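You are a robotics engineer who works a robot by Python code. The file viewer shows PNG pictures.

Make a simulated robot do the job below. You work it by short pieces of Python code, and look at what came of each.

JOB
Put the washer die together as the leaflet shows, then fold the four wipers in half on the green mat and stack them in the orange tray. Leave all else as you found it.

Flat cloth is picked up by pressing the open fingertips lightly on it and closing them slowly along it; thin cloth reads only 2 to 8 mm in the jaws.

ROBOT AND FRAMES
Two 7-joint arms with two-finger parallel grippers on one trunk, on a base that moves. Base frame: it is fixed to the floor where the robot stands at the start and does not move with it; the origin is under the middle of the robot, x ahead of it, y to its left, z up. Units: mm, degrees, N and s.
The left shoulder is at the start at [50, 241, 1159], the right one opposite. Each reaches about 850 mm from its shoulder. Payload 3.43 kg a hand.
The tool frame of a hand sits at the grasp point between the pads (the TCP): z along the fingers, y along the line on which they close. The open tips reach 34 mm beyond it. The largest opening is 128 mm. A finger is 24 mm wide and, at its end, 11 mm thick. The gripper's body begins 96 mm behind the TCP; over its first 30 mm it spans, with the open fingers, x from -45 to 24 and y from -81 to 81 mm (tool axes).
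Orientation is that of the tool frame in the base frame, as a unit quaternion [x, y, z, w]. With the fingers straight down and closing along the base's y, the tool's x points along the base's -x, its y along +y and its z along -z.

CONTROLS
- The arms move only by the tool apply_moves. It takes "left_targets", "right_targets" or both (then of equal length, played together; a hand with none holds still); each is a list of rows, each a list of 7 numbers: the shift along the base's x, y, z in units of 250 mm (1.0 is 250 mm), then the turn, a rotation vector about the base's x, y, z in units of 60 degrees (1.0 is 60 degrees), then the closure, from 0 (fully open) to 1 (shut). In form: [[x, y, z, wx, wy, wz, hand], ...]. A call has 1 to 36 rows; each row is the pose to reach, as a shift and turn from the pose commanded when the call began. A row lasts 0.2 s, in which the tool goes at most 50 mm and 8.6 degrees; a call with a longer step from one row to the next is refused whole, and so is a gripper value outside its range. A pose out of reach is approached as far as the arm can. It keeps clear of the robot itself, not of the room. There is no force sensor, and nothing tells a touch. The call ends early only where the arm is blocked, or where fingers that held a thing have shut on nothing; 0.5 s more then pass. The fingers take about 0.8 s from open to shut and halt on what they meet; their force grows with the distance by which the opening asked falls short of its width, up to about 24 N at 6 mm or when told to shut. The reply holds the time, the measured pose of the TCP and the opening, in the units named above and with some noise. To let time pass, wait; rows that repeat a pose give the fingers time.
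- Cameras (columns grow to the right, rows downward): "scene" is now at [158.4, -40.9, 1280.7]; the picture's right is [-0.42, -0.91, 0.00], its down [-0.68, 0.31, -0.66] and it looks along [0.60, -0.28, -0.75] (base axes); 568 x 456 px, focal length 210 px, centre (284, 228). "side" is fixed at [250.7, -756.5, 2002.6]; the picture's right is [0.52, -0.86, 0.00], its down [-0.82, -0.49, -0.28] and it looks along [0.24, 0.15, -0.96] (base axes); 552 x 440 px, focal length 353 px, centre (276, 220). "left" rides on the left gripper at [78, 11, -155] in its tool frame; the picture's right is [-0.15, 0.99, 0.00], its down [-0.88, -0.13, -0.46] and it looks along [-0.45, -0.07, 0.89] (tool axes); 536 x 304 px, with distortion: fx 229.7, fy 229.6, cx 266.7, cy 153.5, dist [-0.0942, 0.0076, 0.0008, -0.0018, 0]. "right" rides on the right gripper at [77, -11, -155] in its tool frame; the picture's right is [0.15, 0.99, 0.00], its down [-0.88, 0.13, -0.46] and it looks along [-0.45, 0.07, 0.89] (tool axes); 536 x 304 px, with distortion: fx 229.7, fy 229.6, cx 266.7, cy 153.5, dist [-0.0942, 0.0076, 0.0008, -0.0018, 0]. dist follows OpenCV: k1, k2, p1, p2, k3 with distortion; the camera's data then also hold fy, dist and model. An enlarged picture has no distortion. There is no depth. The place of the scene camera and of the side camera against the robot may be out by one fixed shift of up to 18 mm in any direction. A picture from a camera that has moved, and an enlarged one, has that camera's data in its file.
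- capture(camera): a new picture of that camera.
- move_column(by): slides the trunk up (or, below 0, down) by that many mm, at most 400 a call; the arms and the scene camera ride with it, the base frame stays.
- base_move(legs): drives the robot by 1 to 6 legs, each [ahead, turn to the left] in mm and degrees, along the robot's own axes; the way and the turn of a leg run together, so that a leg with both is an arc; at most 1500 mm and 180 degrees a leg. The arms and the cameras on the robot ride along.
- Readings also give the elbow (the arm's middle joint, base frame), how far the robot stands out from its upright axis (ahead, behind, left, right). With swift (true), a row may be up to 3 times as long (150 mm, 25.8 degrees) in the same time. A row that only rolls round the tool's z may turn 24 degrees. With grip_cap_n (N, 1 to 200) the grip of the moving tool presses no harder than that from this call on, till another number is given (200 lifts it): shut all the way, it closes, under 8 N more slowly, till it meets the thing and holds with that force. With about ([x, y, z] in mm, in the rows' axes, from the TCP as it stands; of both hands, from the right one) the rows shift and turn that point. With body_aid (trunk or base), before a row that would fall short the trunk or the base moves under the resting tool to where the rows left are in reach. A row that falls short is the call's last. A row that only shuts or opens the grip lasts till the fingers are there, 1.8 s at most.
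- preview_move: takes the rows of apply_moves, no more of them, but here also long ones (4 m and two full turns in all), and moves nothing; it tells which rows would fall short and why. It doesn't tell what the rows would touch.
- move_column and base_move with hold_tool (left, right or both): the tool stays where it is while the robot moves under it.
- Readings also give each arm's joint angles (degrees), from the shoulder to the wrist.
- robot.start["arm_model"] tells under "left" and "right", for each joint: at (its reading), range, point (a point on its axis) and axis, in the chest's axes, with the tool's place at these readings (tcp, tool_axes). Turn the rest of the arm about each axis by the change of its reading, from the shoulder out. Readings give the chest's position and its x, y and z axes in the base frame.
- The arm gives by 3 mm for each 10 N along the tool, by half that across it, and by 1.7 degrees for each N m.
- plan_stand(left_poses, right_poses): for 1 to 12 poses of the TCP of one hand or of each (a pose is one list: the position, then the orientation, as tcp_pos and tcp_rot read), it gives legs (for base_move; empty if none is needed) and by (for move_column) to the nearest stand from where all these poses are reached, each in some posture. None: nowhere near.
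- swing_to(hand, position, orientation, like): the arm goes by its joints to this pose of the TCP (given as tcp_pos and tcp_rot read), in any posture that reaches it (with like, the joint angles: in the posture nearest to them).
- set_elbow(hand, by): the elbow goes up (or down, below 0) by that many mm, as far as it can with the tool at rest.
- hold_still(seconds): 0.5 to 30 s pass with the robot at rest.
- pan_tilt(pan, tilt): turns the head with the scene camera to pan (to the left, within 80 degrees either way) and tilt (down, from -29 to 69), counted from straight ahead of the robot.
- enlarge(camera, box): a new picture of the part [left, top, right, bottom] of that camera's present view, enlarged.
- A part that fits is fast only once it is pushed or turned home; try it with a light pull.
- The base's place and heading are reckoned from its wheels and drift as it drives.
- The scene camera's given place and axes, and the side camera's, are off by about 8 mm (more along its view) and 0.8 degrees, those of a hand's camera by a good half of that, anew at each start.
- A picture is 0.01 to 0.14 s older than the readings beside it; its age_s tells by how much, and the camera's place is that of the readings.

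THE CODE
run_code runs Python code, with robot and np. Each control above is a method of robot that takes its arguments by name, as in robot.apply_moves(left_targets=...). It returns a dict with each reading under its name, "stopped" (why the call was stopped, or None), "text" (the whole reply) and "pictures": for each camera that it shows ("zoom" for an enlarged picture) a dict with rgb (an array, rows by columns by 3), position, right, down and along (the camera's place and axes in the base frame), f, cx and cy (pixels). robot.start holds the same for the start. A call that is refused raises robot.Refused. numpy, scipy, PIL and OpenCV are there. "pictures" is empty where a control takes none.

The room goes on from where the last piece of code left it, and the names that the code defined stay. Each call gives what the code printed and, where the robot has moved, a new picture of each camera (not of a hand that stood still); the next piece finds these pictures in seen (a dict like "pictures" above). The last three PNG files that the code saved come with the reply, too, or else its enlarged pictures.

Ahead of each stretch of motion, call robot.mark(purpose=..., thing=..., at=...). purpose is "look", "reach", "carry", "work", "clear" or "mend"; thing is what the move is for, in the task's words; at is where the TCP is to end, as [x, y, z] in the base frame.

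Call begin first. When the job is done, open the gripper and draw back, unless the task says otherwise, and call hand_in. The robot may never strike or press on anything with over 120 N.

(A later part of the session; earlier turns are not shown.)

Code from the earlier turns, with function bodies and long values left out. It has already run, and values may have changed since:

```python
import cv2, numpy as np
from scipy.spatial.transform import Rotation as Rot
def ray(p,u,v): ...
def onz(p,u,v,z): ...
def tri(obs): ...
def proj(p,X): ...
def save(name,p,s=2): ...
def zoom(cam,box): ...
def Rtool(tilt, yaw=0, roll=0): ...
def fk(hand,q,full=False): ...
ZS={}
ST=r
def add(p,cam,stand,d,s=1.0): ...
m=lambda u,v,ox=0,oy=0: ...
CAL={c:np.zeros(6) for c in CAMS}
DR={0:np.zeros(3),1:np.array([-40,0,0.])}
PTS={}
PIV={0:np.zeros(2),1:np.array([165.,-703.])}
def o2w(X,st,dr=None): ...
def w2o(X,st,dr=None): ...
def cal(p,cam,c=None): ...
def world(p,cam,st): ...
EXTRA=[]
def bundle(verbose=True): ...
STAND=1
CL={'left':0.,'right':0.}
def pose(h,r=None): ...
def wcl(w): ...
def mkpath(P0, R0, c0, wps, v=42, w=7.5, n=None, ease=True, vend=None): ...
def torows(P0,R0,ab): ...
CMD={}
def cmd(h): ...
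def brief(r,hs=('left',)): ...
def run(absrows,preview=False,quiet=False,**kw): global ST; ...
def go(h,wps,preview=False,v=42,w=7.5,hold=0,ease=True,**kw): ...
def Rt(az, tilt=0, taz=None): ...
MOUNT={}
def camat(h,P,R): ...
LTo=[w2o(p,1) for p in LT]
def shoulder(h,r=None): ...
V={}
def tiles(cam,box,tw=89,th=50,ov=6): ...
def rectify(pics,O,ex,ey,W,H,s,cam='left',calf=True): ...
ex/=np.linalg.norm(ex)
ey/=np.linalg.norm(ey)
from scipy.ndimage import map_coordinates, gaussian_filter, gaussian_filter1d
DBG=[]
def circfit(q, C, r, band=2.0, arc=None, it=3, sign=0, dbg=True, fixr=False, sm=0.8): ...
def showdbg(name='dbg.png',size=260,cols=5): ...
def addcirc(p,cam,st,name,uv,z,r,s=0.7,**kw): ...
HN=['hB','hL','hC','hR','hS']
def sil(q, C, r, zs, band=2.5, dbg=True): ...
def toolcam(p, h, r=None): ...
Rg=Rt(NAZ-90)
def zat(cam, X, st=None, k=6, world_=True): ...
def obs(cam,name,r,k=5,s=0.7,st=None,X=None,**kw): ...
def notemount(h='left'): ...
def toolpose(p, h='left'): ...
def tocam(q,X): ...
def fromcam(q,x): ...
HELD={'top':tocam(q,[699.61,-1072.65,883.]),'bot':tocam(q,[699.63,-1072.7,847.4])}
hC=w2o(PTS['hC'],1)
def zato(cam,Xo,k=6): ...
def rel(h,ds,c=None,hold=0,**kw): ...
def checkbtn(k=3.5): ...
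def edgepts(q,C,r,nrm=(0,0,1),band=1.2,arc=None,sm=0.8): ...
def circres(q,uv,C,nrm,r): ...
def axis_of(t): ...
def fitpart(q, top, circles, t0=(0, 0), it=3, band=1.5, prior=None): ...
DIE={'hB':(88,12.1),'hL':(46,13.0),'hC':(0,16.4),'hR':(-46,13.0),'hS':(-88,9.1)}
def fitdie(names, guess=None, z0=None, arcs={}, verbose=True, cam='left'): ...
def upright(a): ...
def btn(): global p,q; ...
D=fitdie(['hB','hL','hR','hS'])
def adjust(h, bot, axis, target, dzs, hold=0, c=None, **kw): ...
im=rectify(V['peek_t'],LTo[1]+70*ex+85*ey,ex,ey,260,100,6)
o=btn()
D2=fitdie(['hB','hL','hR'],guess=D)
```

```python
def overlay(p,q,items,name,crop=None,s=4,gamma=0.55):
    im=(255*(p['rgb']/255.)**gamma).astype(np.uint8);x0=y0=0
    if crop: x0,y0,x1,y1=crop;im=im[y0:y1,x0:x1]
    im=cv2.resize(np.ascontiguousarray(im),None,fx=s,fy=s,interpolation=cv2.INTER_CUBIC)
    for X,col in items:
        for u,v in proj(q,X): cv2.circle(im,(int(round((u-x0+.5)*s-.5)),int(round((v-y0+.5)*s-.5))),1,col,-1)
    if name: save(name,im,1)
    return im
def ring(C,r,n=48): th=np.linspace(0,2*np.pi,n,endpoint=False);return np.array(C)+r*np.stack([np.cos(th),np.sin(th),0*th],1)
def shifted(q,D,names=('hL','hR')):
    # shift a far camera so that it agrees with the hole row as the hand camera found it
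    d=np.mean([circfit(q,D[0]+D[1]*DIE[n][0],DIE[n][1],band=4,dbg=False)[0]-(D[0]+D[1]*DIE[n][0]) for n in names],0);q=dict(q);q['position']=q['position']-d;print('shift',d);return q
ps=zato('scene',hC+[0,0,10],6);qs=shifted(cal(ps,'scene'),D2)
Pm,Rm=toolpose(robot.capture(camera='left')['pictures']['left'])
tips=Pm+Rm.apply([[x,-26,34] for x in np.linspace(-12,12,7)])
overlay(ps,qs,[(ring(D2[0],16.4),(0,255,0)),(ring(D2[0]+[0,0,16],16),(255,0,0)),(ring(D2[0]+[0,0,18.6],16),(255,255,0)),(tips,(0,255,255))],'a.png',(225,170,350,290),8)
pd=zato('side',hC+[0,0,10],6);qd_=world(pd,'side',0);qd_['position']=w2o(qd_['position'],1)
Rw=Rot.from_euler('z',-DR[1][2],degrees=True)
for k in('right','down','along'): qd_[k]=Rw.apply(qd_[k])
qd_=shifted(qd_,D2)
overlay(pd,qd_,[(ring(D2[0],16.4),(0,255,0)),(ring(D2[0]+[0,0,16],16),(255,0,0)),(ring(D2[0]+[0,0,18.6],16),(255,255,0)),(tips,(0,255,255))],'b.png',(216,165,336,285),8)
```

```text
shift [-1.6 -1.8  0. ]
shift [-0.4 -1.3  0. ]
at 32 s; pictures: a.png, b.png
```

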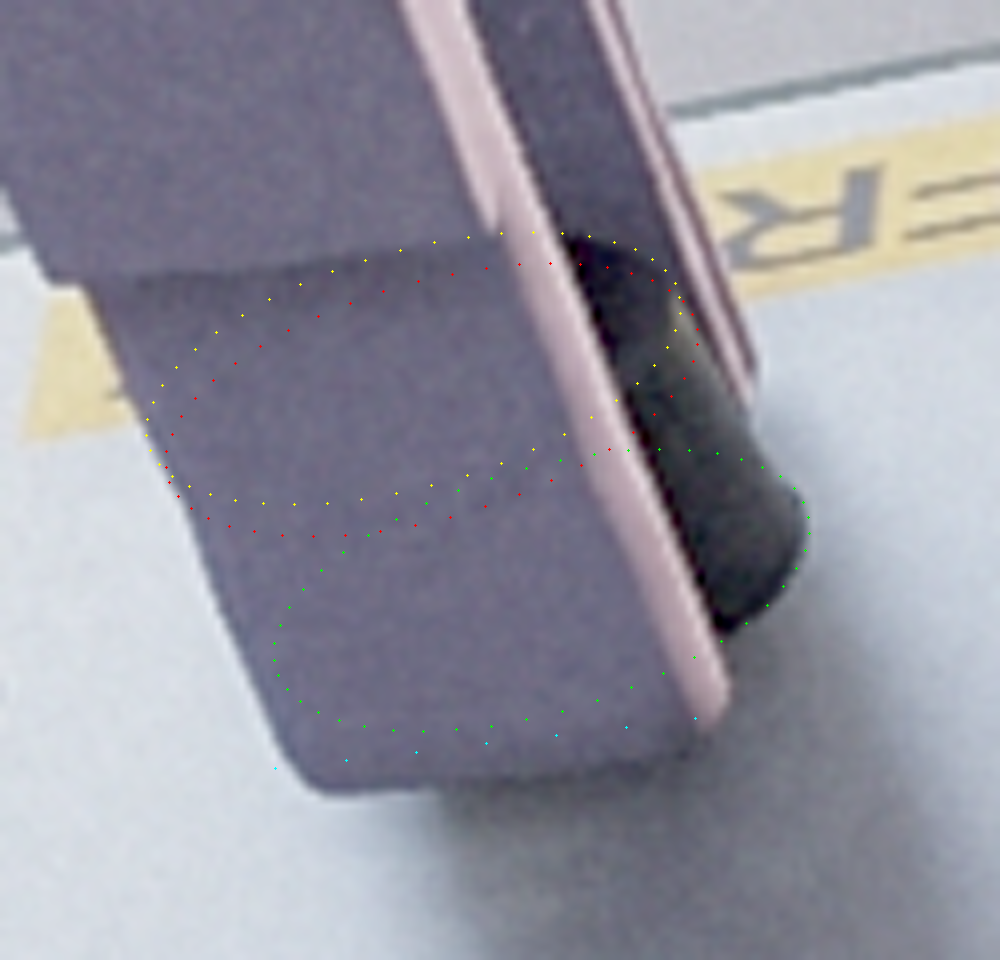

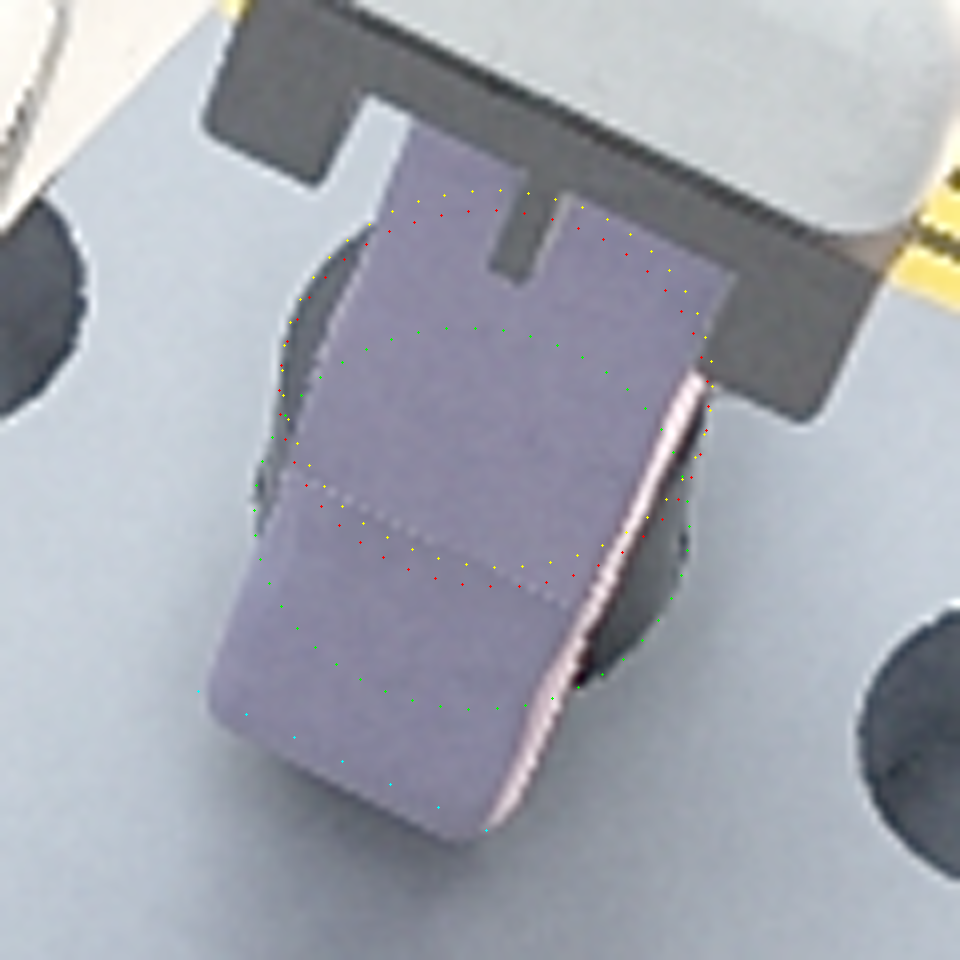

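```python
robot.mark(purpose='mend',thing='die button',at=[969.,-483.,919.])
Pc,Rc=cmd('left')
ab=[(Pc+[0,0,6],Rc,1),(Pc+[0,0,11],Rc,1),(Pc+[0,0,14],Rc,1),(Pc+[0,0,14.3],Rc,wcl(41))]
ab+=mkpath(Pc+[0,0,14.3],Rc,wcl(41),[([968.6,-482.3,919.0],Rg,None)],v=5,w=4,ease=False)
r=run({'left':ab})
HELD['top']=tocam(cal(robot.capture(camera='left')['pictures']['left'],'left'),D2[0]+[0,0,17.3])
o=btn();DBG.clear()
D2=fitdie(['hB','hL','hR'],guess=D);DBG.clear();print('proud',o[0][2]-D2[0][2])
```

```text
left [969.0, -482.3, 919.0] [0.661, 0.75, 0.002, -0.001] w 40.7 q [80.4, 94.0, -84.3, 38.6, 93.2, -88.0, -77.8] elb [668.0, -477.0, 1164.0]
base [165.0, -703.2, -60.2] chest [164.2, -707.2, 1161.4] stopped None t 33.4
["left joints allow a turn about the tool's z of: [90.0, -250.0]"]
button (array([ 968.91, -483.3 ,  890.53]), array([-0.02, -0.44]), array([-0.  , -0.01,  1.  ]), 0.021000267666198447) bottom [ 968.92 -483.02  854.53] tool [ 969.39 -482.86  919.09] cmd [ 968.6 -482.3  919. ]
die centre [ 969.14 -483.27  874.76] az 7.16 res [-0.01 -0.04  0.01  0.05 -0.   -0.02] [('hB', 24.25, 0.05, 90), ('hL', 26.07, 0.05, 90), ('hR', 26.11, 0.05, 90)]
proud 15.775241778297755
at 33 s; pictures: scene, left, side, a.png
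```

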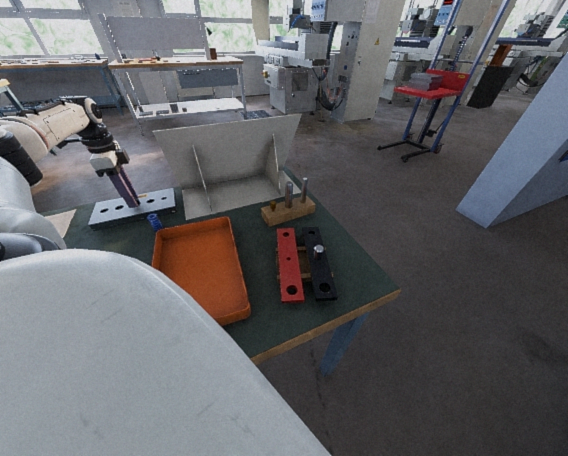

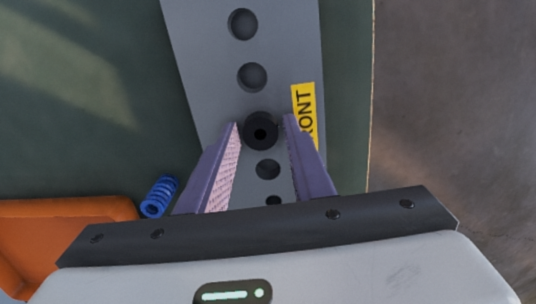

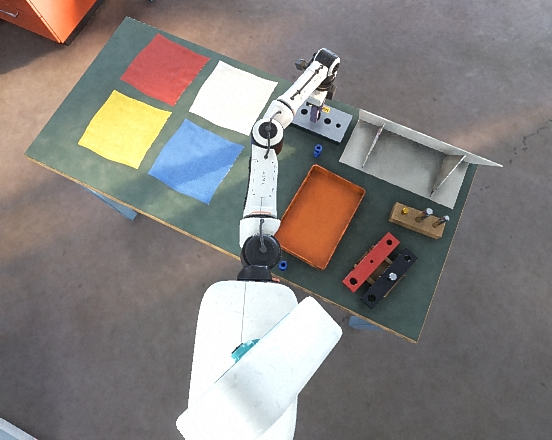

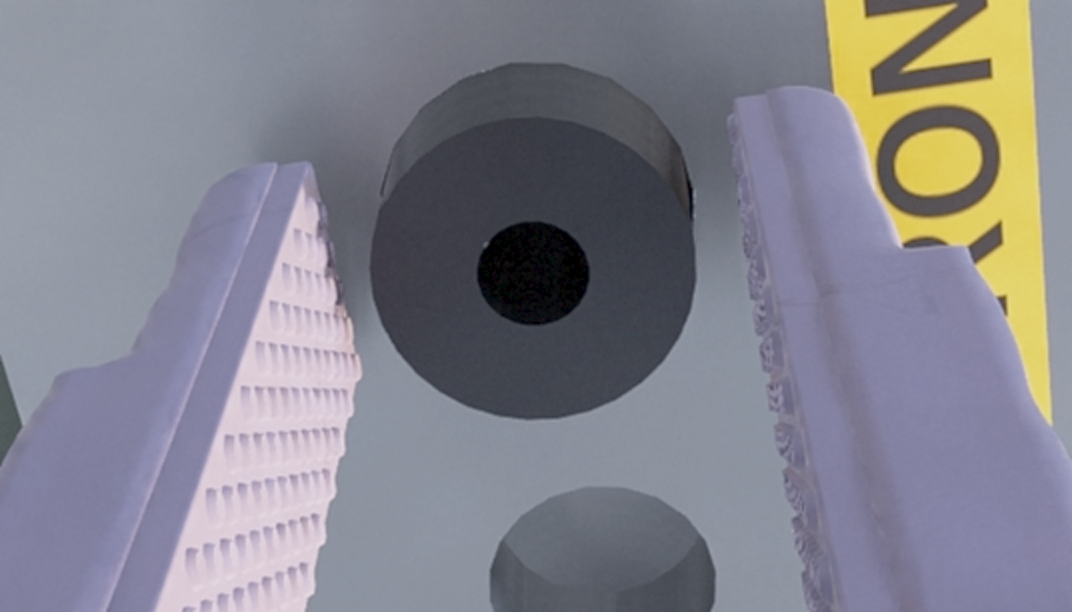

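```python
# add the close views of the holes, the known spacing and the fingertip height to the fit
for n in ('hB','hL','hR'):
    X=D2[0]+D2[1]*DIE[n][0];p=zato('left',X,5);q=cal(p,'left');C=circfit(q,X,DIE[n][1],dbg=False)[0];add(p,'left',1,{n:proj(q,C)[0]},1.5)
Mz=np.array([MOUNT['left'][k][2] for k in('right','down','along')]);zc0=float(Mz@CAL['left'][:3]);print('mount z corr',zc0)
EXTRA[:]=[lambda:(Mz@CAL['left'][:3]-(zc0-3.3))/0.3,lambda:(np.linalg.norm(PTS['hB']-PTS['hS'])-176)/0.1]
s=bundle()
for n in HN+['sp1T','sp2T','pinT','pBT','pST','redC']: print(n,PTS[n],w2o(PTS[n],1))
sp=w2o(PTS['sp1T'],1)
robot.mark(purpose='reach',thing='first spring',at=[float(sp[0]),float(sp[1]),913.])
r=go('left',[([966,-484,950],Rg,wcl(44)),([915,-522,972],Rg,None),([sp[0],sp[1],958],Rg,wcl(44))],v=35)
```

```text
mount z corr -1.1575583736223154
cost 19.0 n 278 TZ [np.float64(850.8994043846542)]
left [ 4.62  3.15 -3.36 -0.38  0.16  0.34]
right [ 2.82  1.58 -0.34 -0.14  0.36 -0.69]
scene [  3.34   5.11 -10.16  -0.8    0.98   0.09]
side [ 3.48  3.2  -2.5  -0.16 -0.3  -0.13]
drift 1 [-38.11  -5.02  -1.39]
hB [ 926.9 -420.2  876.7] [ 957.8 -395.9  876.7]
hL [ 931.2 -462.1  876.9] [ 963.1 -437.6  876.9]
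hC [ 935.8 -507.8  877. ] [ 968.8 -483.3  877. ]
hR [ 940.4 -553.7  877.3] [ 974.5 -529.   877.3]
hS [ 944.7 -595.3  877.2] [ 979.8 -570.5  877.2]
sp1T [ 820.2 -581.5  899. ] [ 855.1 -559.7  899. ]
sp2T [ 406.4 -685.8  902. ] [ 443.9 -674.   902. ]
pinT [ 762.8 -934.9  914. ] [ 806.2 -914.4  914. ]
pBT [ 770.2 -989.3  970.9] [ 814.9 -968.6  970.9]
pST [  779.1 -1043.8   970.3] [  825.2 -1022.9   970.3]
redC [ 566.4 -921.3  878.7] [ 609.5 -905.6  878.7]
left [855.2, -559.6, 958.1] [0.661, 0.75, -0.001, 0.001] w 43.7 q [86.8, 113.0, -82.0, 88.9, 91.2, -94.9, -46.3] elb [603.0, -398.0, 1167.0]
base [165.0, -703.2, -60.2] chest [164.2, -707.0, 1158.8] stopped None t 35.3
["left joints allow a turn about the tool's z of: [120.0, -210.0]"]
at 35 s; pictures: scene, left, side, 203_zoom.png, 205_zoom.png, 207_zoom.png
```

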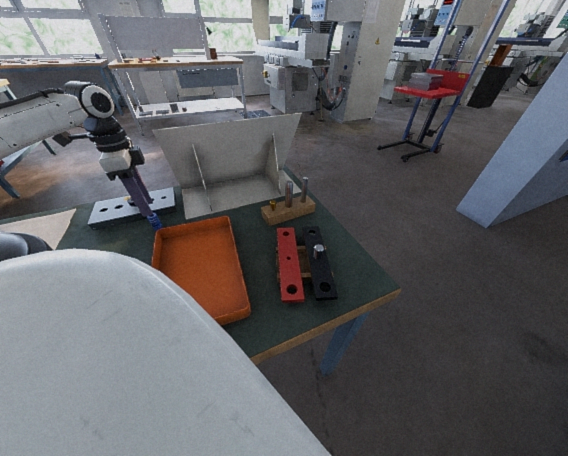

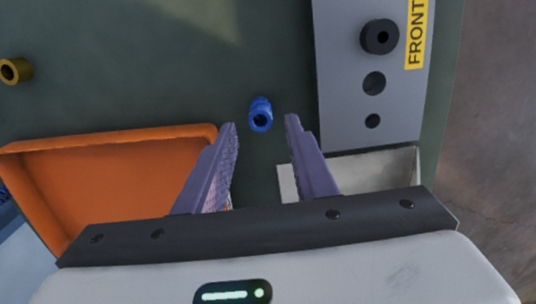

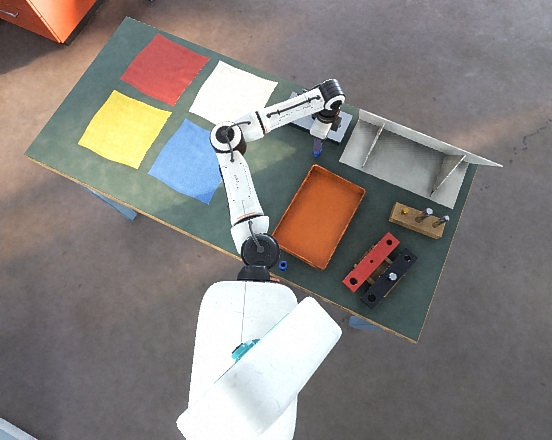

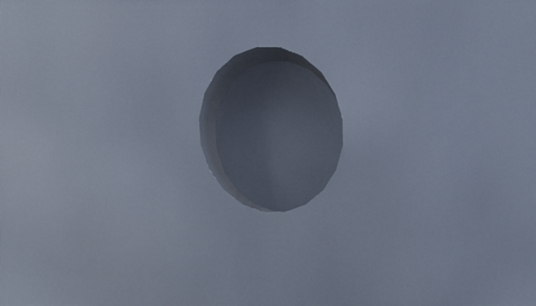

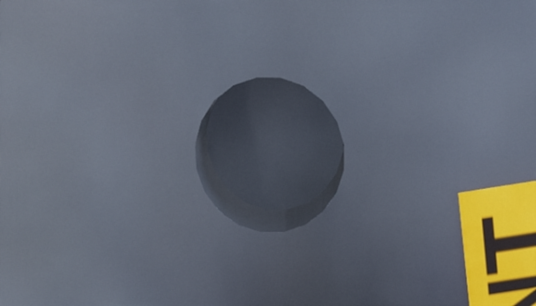

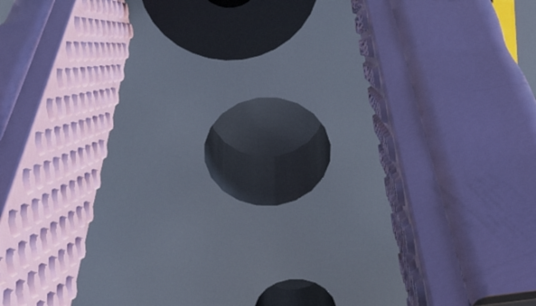

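```python
with np.printoptions(precision=2):
    p=zato('left',sp-[0,0,20],4);q=cal(p,'left');print(sp)
    a=circfit(q,sp,7,band=2);b=circfit(q,a[0],12.2,band=1.2,arc=[(160,380)]);print(a,b)
    add(p,'left',1,{'sp1T':proj(q,a[0])[0]},1.)
    ps=zato('scene',sp-[0,0,20],6);save('b.png',ps['rgb'][120:330,200:380],4)
    save('a.png',(255*(p['rgb']/255.)**0.7).astype(np.uint8),2.2)
showdbg()
```

```text
[ 855.08 -559.69  898.97]
(array([ 854.21, -559.95,  898.97]), np.float64(7.117575103421567), 0.11063056024660965, 89) (array([ 854.22, -559.78,  898.97]), np.float64(12.271902697960279), 0.13267965278453048, 74)
at 35 s; pictures: b.png, a.png, dbg.png
```

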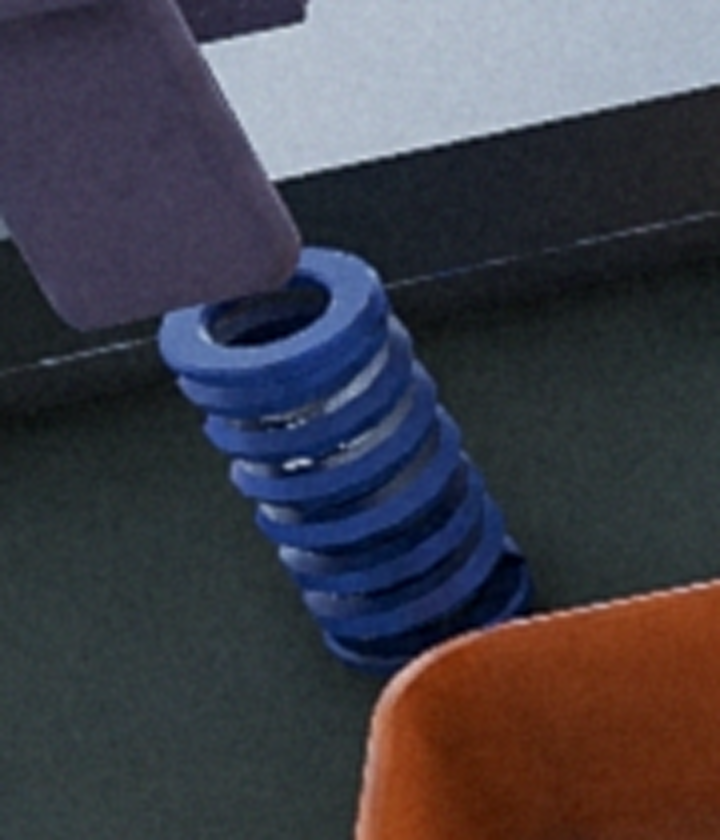

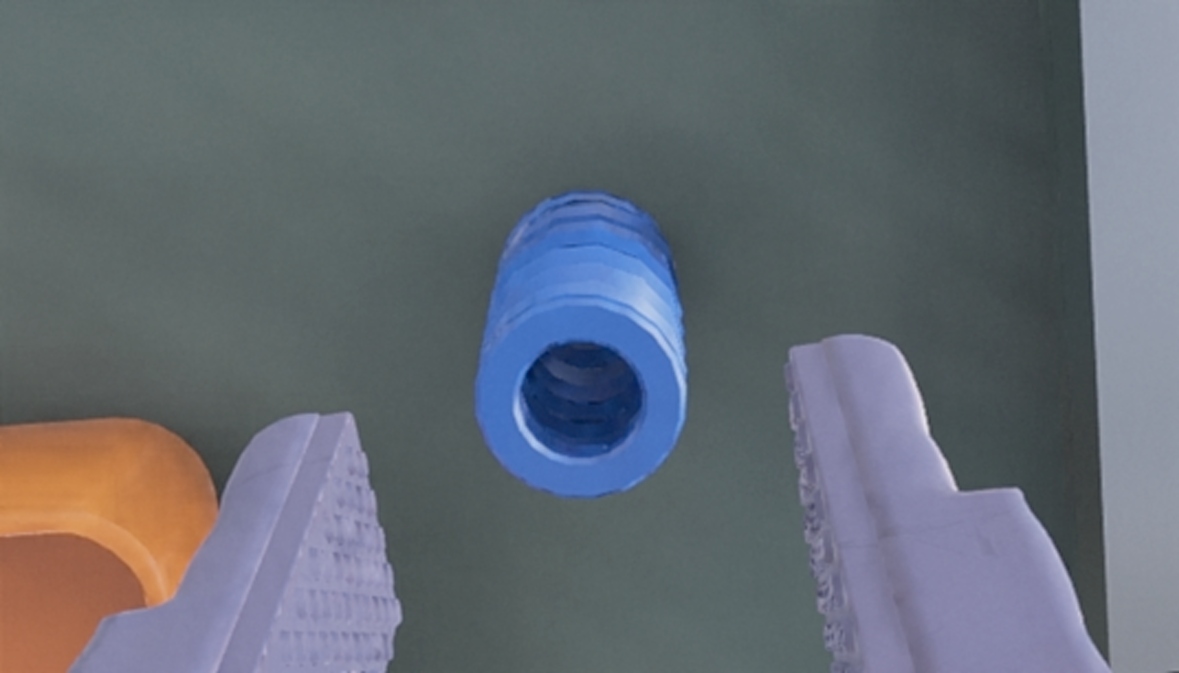

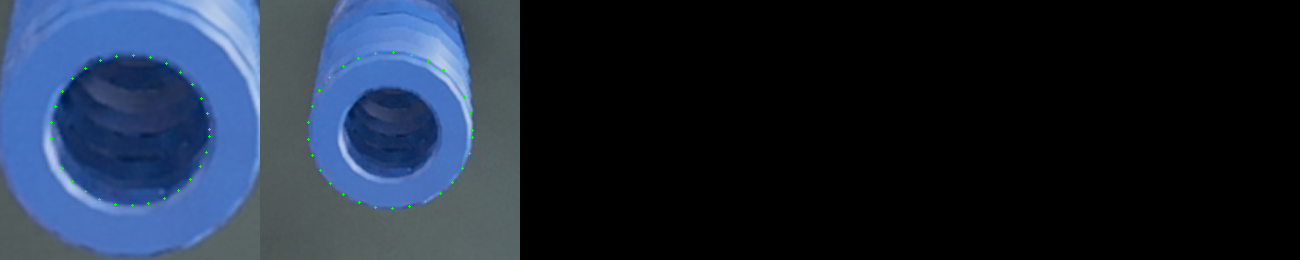

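```python
robot.mark(purpose='reach',thing='first spring',at=[854.2,-559.3,912.])
ab=mkpath(*cmd('left'),CL['left'],[([854.2,-559.3,912],Rg,wcl(35))],v=30);ab+=[(ab[-1][0],Rg,1.0)]
r=run({'left':ab})
with np.printoptions(precision=2):
    Dg=fitdie(['hR','hS'],z0=877);DBG.clear()
    p=zato('left',sp-[0,0,20],4);q=cal(p,'left');V['sp1g']=p
    a=circfit(q,[854.2,-559.3,900.8],12.3,band=1.2,arc=[(200,340)]);b=circfit(q,[854.2,-559.3,851.8],12.3,band=1.0,arc=[(40,140)],fixr=True);print(a,b,toolpose(p)[0])
    save('a.png',(255*(p['rgb']/255.)**0.7).astype(np.uint8),2.2)
    # spring height and width from the head camera's earlier view
    qq=world(V['sc_die'],'scene',1);print(circfit(qq,PTS['sp1T']+[0,0,1.8],12.3,band=2,arc=[(-70,110)]),sil(qq,PTS['sp1T'],12.3,[870,876,882,888,894],dbg=False)[0])
showdbg()
```

```text
left [854.2, -559.4, 911.6] [0.661, 0.75, -0.002, 0.0] w 23.3 q [87.6, 113.2, -90.9, 89.3, 91.1, -87.0, -46.3] elb [602.0, -397.0, 1163.0]
base [165.0, -703.2, -60.2] chest [164.2, -707.0, 1159.3] stopped None t 37.1
["left joints allow a turn about the tool's z of: [120.0, -210.0]"]
die centre [ 968.67 -482.98  878.04] az 7.28 res [-0. -0.  0. -0.] [('hR', 26.16, 0.05, 90), ('hS', 18.38, 0.04, 90)]
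(array([ 853.97, -559.39,  900.8 ]), np.float64(12.071152814891443), 0.19745401058367695, 44) (array([ 854.05, -559.94,  851.8 ]), 12.3, 0.0902087504843272, 33) [ 854.49 -559.89  911.71]
(array([ 817.69, -582.16,  900.77]), np.float64(12.086434617361407), 0.11323401179291502, 60) [[870.     0.47  24.41]
 [876.     0.31  24.35]
 [882.    -0.09  23.91]
 [888.     0.03  24.16]
 [894.     0.47  24.41]]
at 37 s; pictures: scene, left, side, a.png, dbg.png
```

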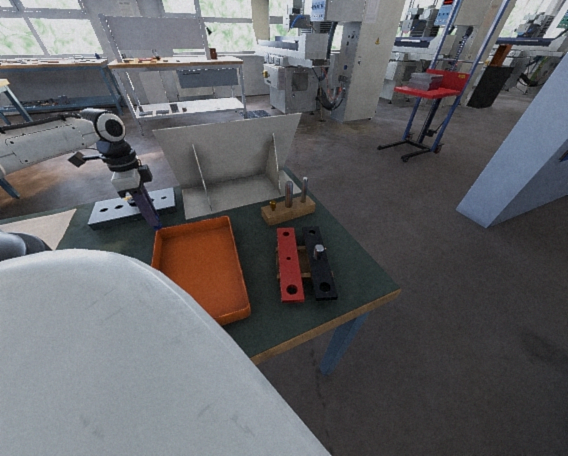

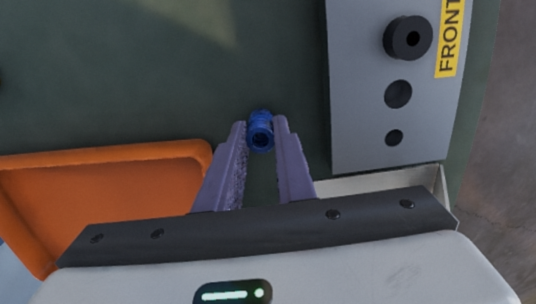

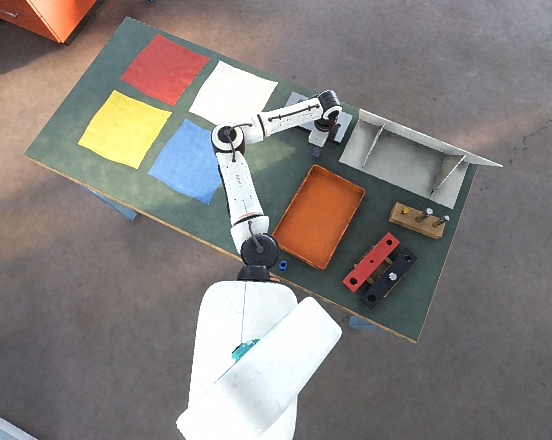

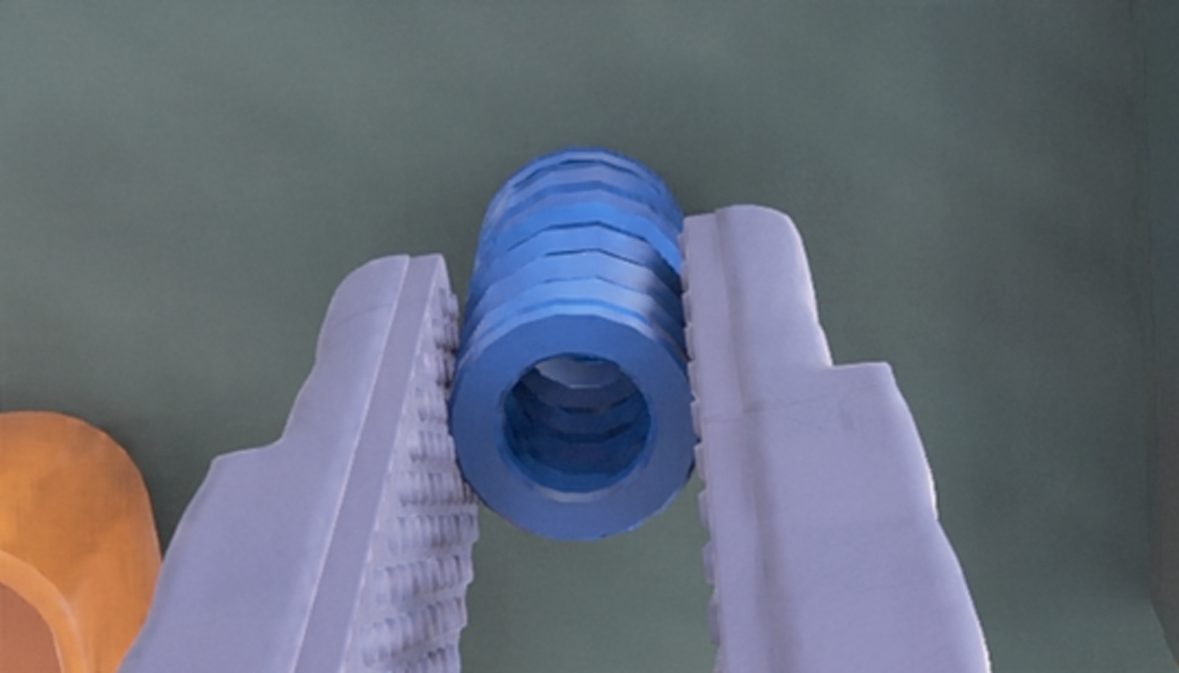

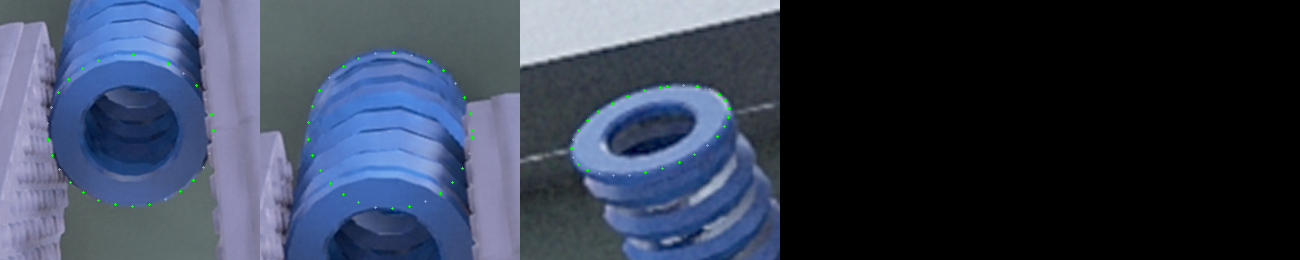

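```python
HELD={'bot':tocam(q,[854.02,-559.95,851.8]),'top':tocam(q,[854.0,-560.05,899.6])}
hR=np.array([974.4,-528.7,878.])
tgt=hR+[0,0,4]+(cmd('left')[0]-[854.02,-559.95,851.8])+[-0.4,0,0]
robot.mark(purpose='carry',thing='first spring',at=[974.4,-528.,918.])
r=go('left',[([858,-558,948],Rg,1),([915,-543,968],Rg,1),(tgt+[-4,-1,14],Rg,1),(tgt,Rg,1)],v=35,hold=1)
def overhole(n,names,r_part,arc=[(50,140)],zs=(3,5,7),scene_names=None):
    global p,q,D
    with np.printoptions(precision=2):
        D=fitdie(names,z0=878);H=D[0]+D[1]*DIE[n][0]
        p=zato('left',H+[0,6,14],5);q=cal(p,'left');bot=fromcam(q,HELD['bot'])
        print('hole',H,'rim',circfit(q,H,DIE[n][1],band=0.6,arc=arc,fixr=True,it=2)[0])
        b=circfit(q,bot,r_part,band=0.6,arc=arc,fixr=True,it=2);print('bot pred',bot,'seen',b)
        save('a.png',(255*(p['rgb']/255.)**0.7).astype(np.uint8),2)
        ps=zato('scene',H+[0,0,10],6);qs=shifted(cal(ps,'scene'),D,scene_names or names)
        o,l=sil(qs,bot,r_part,bot[2]+np.array(zs),band=2,dbg=False);print('scene lateral',o[:,1],'D',o[:,2],l)
        overlay(ps,qs,[(ring(H,DIE[n][1]),(0,255,0)),(ring(bot,r_part),(255,0,0))],'b.png',(225,170,350,290),7)
    return H,bot,b[0]
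H,bot,b=overhole('hR',['hL','hS'],12.3,zs=(2,4,8,12,16));showdbg()
```

```text
left [974.3, -527.5, 942.1] [0.662, 0.749, 0.0, 0.0] w 23.3 q [83.0, 90.8, -77.9, 41.1, 86.2, -93.4, -72.3] elb [676.0, -492.0, 1162.0]
base [165.0, -703.2, -60.2] chest [164.3, -707.1, 1159.3] stopped None t 39.1
["left joints allow a turn about the tool's z of: [100.0, -240.0]"]
die centre [ 968.85 -483.08  877.71] az 7.17 res [0. 0. 0. 0.] [('hL', 26.02, 0.05, 90), ('hS', 18.28, 0.1, 65)]
hole [ 974.59 -528.72  877.71] rim [ 974.62 -528.68  877.71]
bot pred [ 974.37 -527.98  882.26] seen (array([ 973.89, -527.21,  882.26]), 12.3, 0.14549514713272788, 30)
shift [-1.17 -0.63  0.  ]
scene lateral [ 0.47  0.62 -0.55  1.   -0.55] D [23.15 22.85 21.7  22.6  21.7 ] [-0.36  0.93  0.  ]
at 39 s; pictures: scene, left, side, a.png, b.png, dbg.png
```

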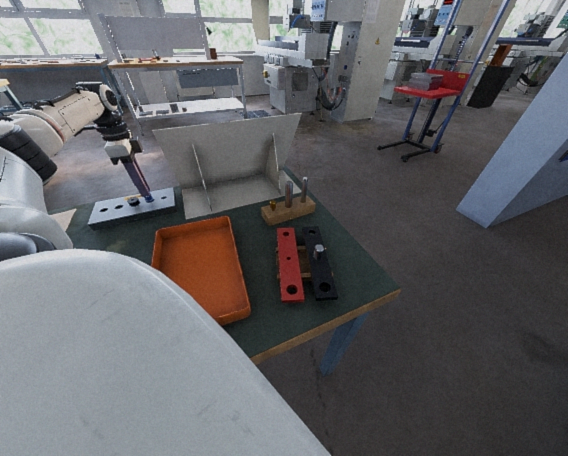

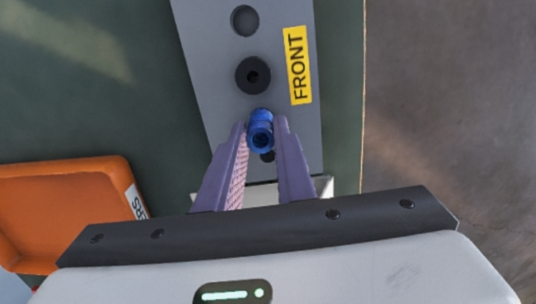

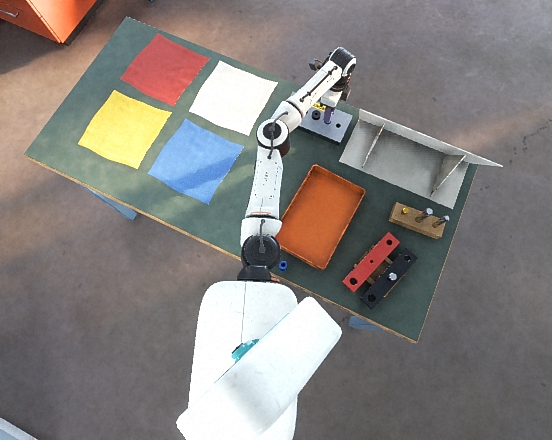

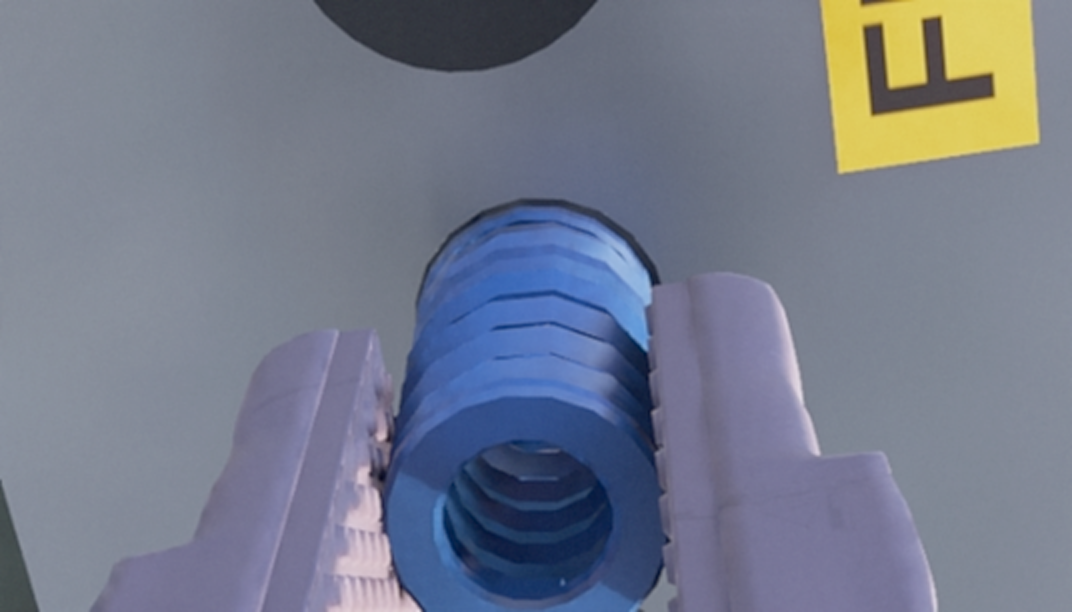

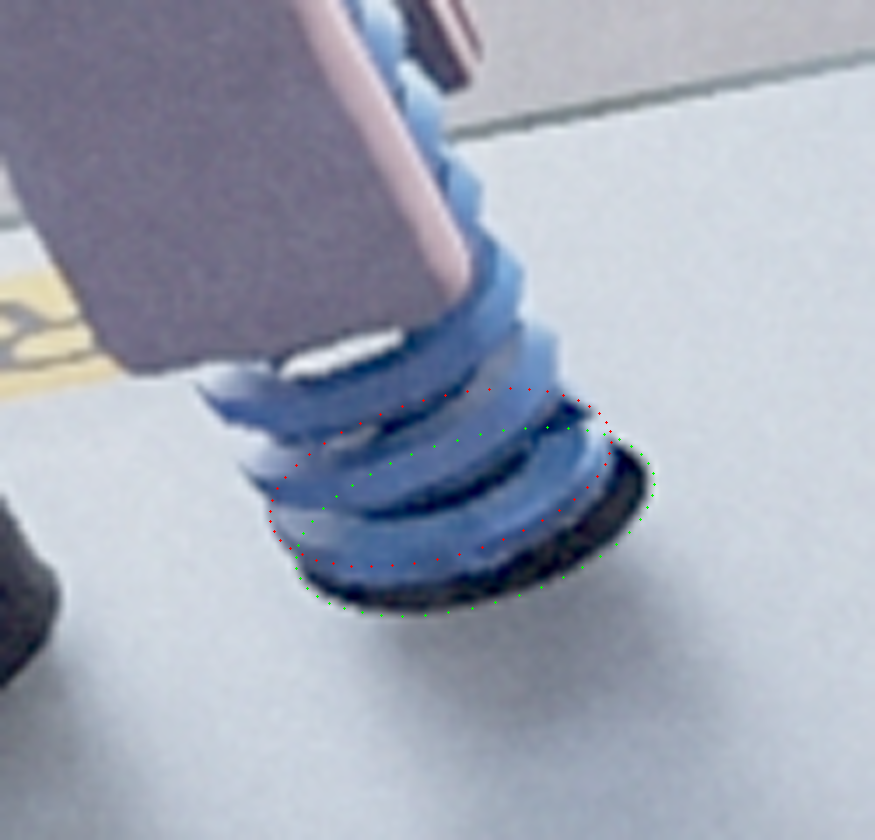

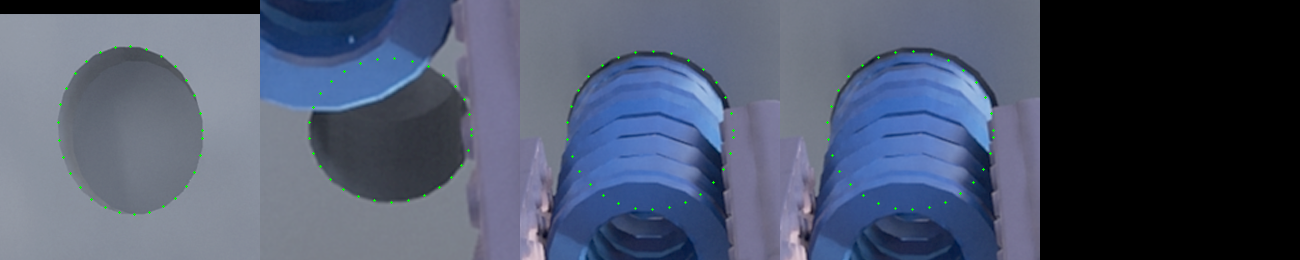

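```python
robot.mark(purpose='carry',thing='first spring',at=[974.4,-528.,919.])
r=rel('left',[[0.28,-0.82,z] for z in(-0.4,-1.3,-2.8,-4.5,-6)])
def track(ref,refq,X,half=40,k=5):
    # has the held part moved in the fingers? compare a patch with the picture at the grasp, in mm at the part
    p=zato('left',X,k);q=cal(p,'left');return p,q
p=zato('left',H+[0,6,14],5);q=cal(p,'left');save('a.png',(255*(p['rgb']/255.)**0.7).astype(np.uint8),2)
with np.printoptions(precision=2): print(toolpose(p)[0]-cmd('left')[0],fromcam(q,HELD['bot']),fromcam(q,HELD['top']),circfit(q,fromcam(q,HELD['top']),12.2,band=1.2,arc=[(20,160)],dbg=False))
```

```text
left [974.9, -529.4, 936.4] [0.662, 0.749, 0.0, 0.0] w 23.3 q [82.1, 90.6, -78.6, 41.0, 87.4, -92.4, -72.1] elb [677.0, -493.0, 1161.0]
base [165.0, -703.2, -60.2] chest [164.3, -707.0, 1159.3] stopped None t 40.4
["left joints allow a turn about the tool's z of: [100.0, -240.0]"]
[ 0.8  -1.07  0.28] [ 974.92 -529.91  876.57] [ 974.8  -530.08  924.37] (array([ 974.02, -532.4 ,  924.37]), np.float64(13.739181308433842), 0.1938736036516686, 38)
at 40 s; pictures: scene, left, side, a.png
```

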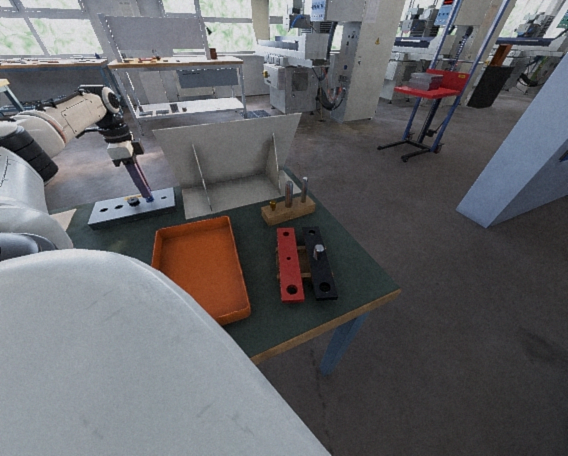

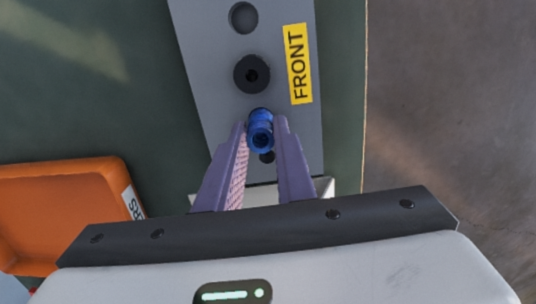

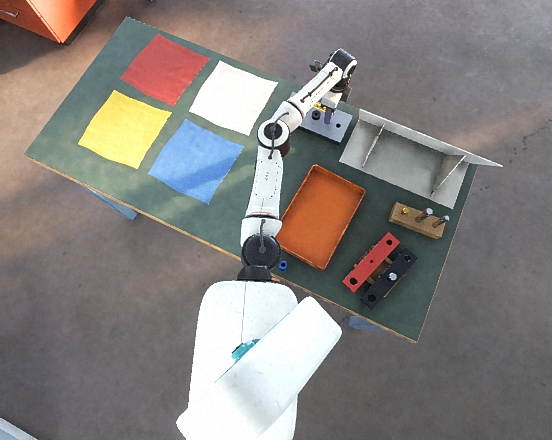

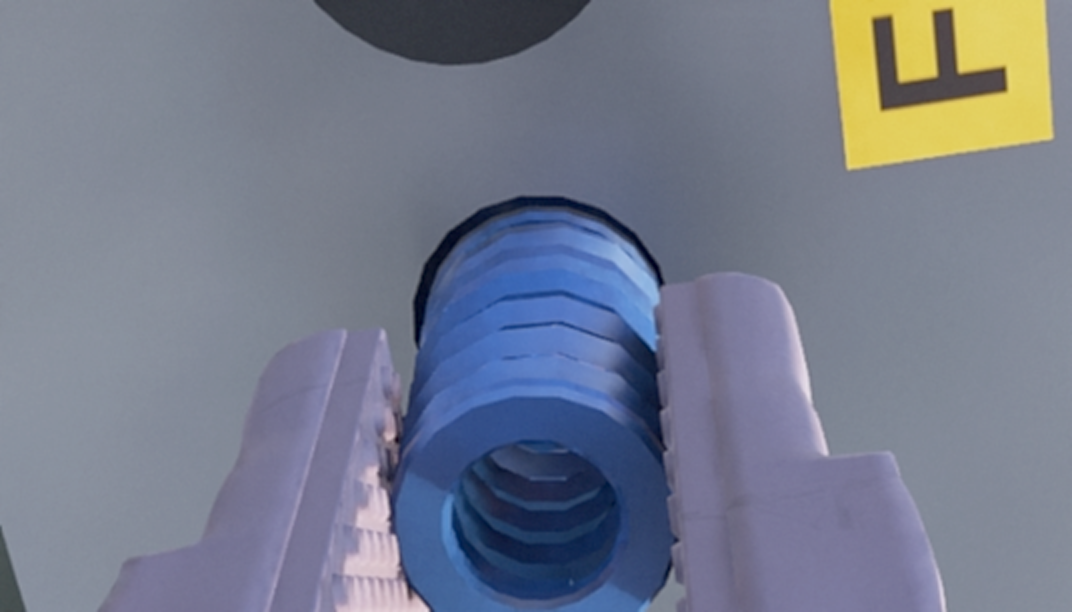

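```python
ps=zato('scene',H+[0,0,10],6);qs=shifted(cal(ps,'scene'),D,['hL','hS']);DBG.clear()
overlay(ps,qs,[(ring(H,13),(0,255,0)),(ring(fromcam(q,HELD['bot']),12.3),(255,0,0))],'b.png',(225,170,350,290),7);
```

```text
shift [-1.1 -0.6  0. ]
at 40 s; pictures: b.png
```

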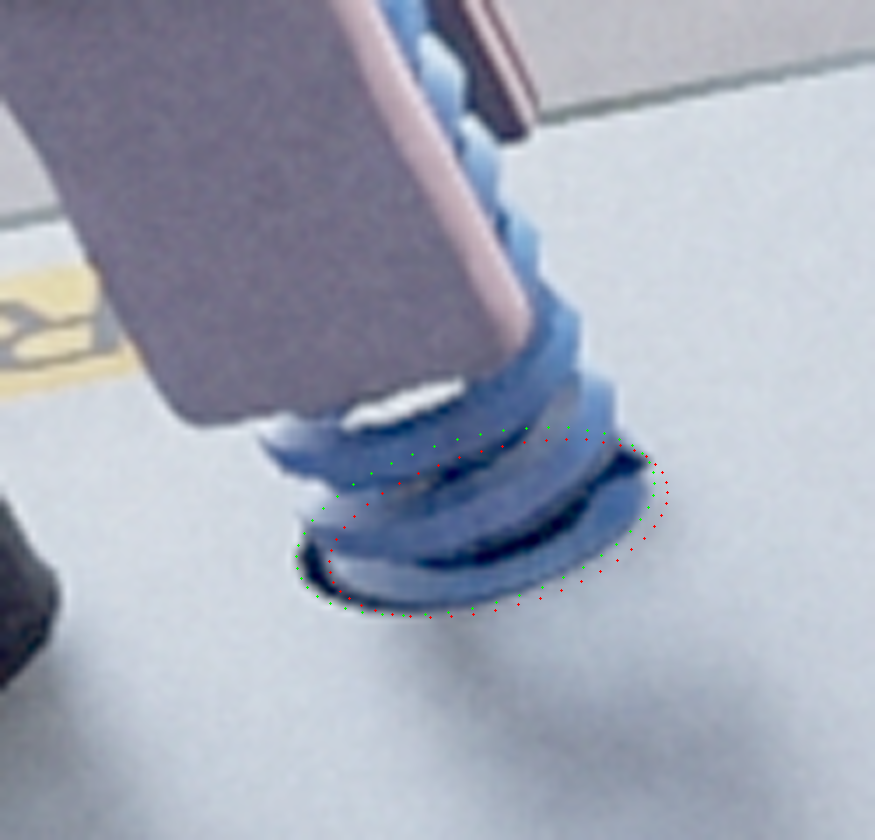

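```python
robot.mark(purpose='carry',thing='first spring',at=[974.4,-528.,918.])
Pc,Rc=cmd('left')
ab=[(Pc+[-0.2,0.7,z],Rc,1) for z in(-1.5,-5,-9.5,-14,-17,-18)]
r=run({'left':ab});print(toolpose(robot.capture(camera='left')['pictures']['left'])[0]-cmd('left')[0])
if abs(r['left_tcp_pos'][2]-cmd('left')[0][2])<2:
    robot.mark(purpose='clear',thing='first spring',at=[965.,-530.,975.])
    Pc,Rc=cmd('left')
    r=run({'left':[(Pc,Rc,wcl(40))]+mkpath(Pc,Rc,wcl(40),[(Pc+[0,0,35],Rc,None),([955,-530,985],Rc,wcl(44))],v=35)})
    with np.printoptions(precision=2):
        D=fitdie(['hL','hS'],z0=878);H=D[0]+D[1]*DIE['hR'][0]
        ps=zato('scene',H+[0,0,10],6);qs=shifted(cal(ps,'scene'),D,['hL','hS']);DBG.clear()
        overlay(ps,qs,[(ring(H,13),(0,255,0)),(ring(H+[0,0,30],12.3),(255,0,0)),(ring(D[0]+[0,0,16],16),(255,0,0))],'b.png',(150,140,380,320),4)
```

```text
left [974.6, -528.6, 919.6] [0.662, 0.749, 0.0, 0.001] w 23.3 q [79.5, 90.8, -81.0, 41.2, 91.3, -89.0, -72.1] elb [676.0, -492.0, 1160.0]
base [165.0, -703.2, -60.2] chest [164.0, -707.1, 1159.4] stopped None t 41.7
["left joints allow a turn about the tool's z of: [100.0, -240.0]"]
[ 0.6 -1.   1.4]
left [955.0, -529.4, 985.2] [0.661, 0.75, 0.001, -0.001] w 44.3 q [85.5, 94.9, -71.3, 50.3, 81.1, -101.2, -67.8] elb [665.0, -472.0, 1166.0]
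base [165.0, -703.2, -60.2] chest [164.2, -707.0, 1159.3] stopped None t 43.7
["left joints allow a turn about the tool's z of: [100.0, -240.0]"]
die centre [ 968.84 -483.18  877.82] az 7.17 res [0. 0. 0. 0.] [('hL', 26.0, 0.08, 90), ('hS', 18.24, 0.12, 80)]
shift [-1.22 -0.55  0.  ]
at 44 s; pictures: scene, left, side, b.png
```

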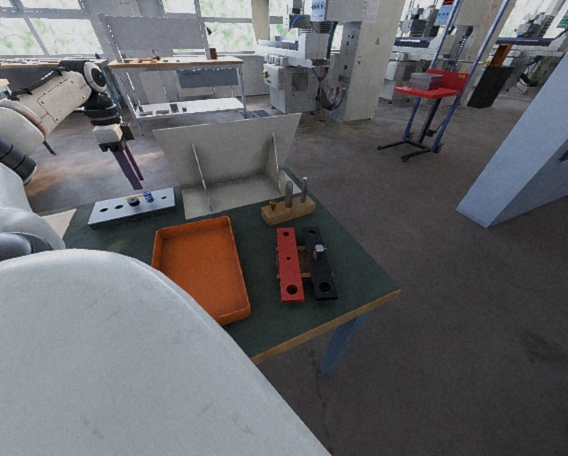

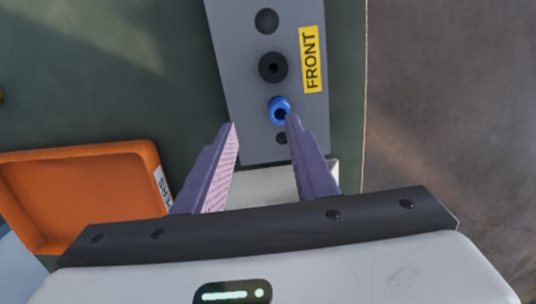

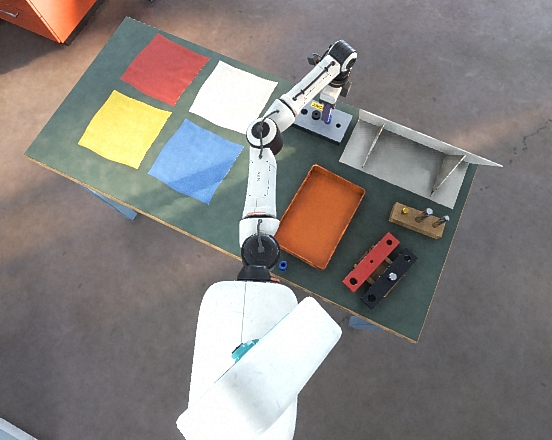

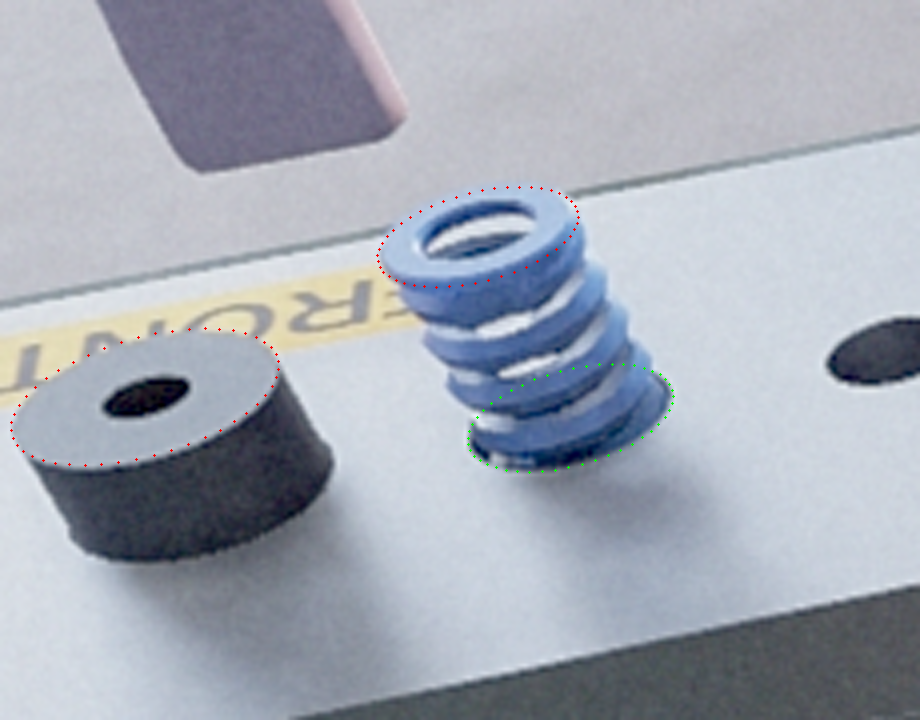

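```python
def hd(r=None): 
    h=np.radians((r or ST)['robot x, y, heading'][2]);return np.array([np.cos(h),np.sin(h),0])
def drive(legs,**kw):
    global ST,STAND
    old=ST;offs={}
    def fr(r):
        b=r['robot x, y, heading'];return np.array([b[0],b[1],0]),Rot.from_euler('z',b[2],degrees=True)
    r=robot.base_move(legs=legs,**kw);ST=r;CMD.clear()
    new=max(DR)+1;PIV[new]=np.array(r['robot x, y, heading'][:2],float)
    w=o2w(np.r_[PIV[new],0],STAND);DR[new]=np.r_[w[:2]-PIV[new],DR[STAND][2]];STAND=new
    brief(r);return r
s2=w2o(PTS['sp2T'],STAND);pre=np.r_[s2[:2],968]+230*hd()
path=[([800,-570,1000],Rg,None),([650,-740,990],Rg,None),(pre,Rg,wcl(48))]
t=go('left',path,preview=True)
if 'every row' in t:
    robot.mark(purpose='reach',thing='second spring',at=[float(s2[0]),float(s2[1]),912.])
    r=go('left',path)
    r=drive([[-230,0]])
```

```text
15 rows: every row is in reach
left [557.7, -873.4, 967.5] [0.661, 0.751, 0.0, 0.001] w 47.3 q [80.5, 65.9, -70.4, 130.5, 94.0, -100.8, 42.0] elb [709.0, -619.9, 1146.0]
base [165.0, -703.2, -60.2] chest [164.2, -707.0, 1162.9] stopped None t 47.2
["left joints allow a turn about the tool's z of: [210.0, -130.0]"]
left [443.6, -674.2, 967.8] [0.662, 0.75, 0.0, 0.002] w 47.3 q [80.5, 66.1, -70.4, 130.5, 94.1, -100.7, 41.9] elb [595.0, -421.0, 1146.0]
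base [46.9, -507.6, -60.8] chest [50.3, -507.1, 1162.9] stopped None t 49.1
at 49 s; pictures: scene, right, left, side
```

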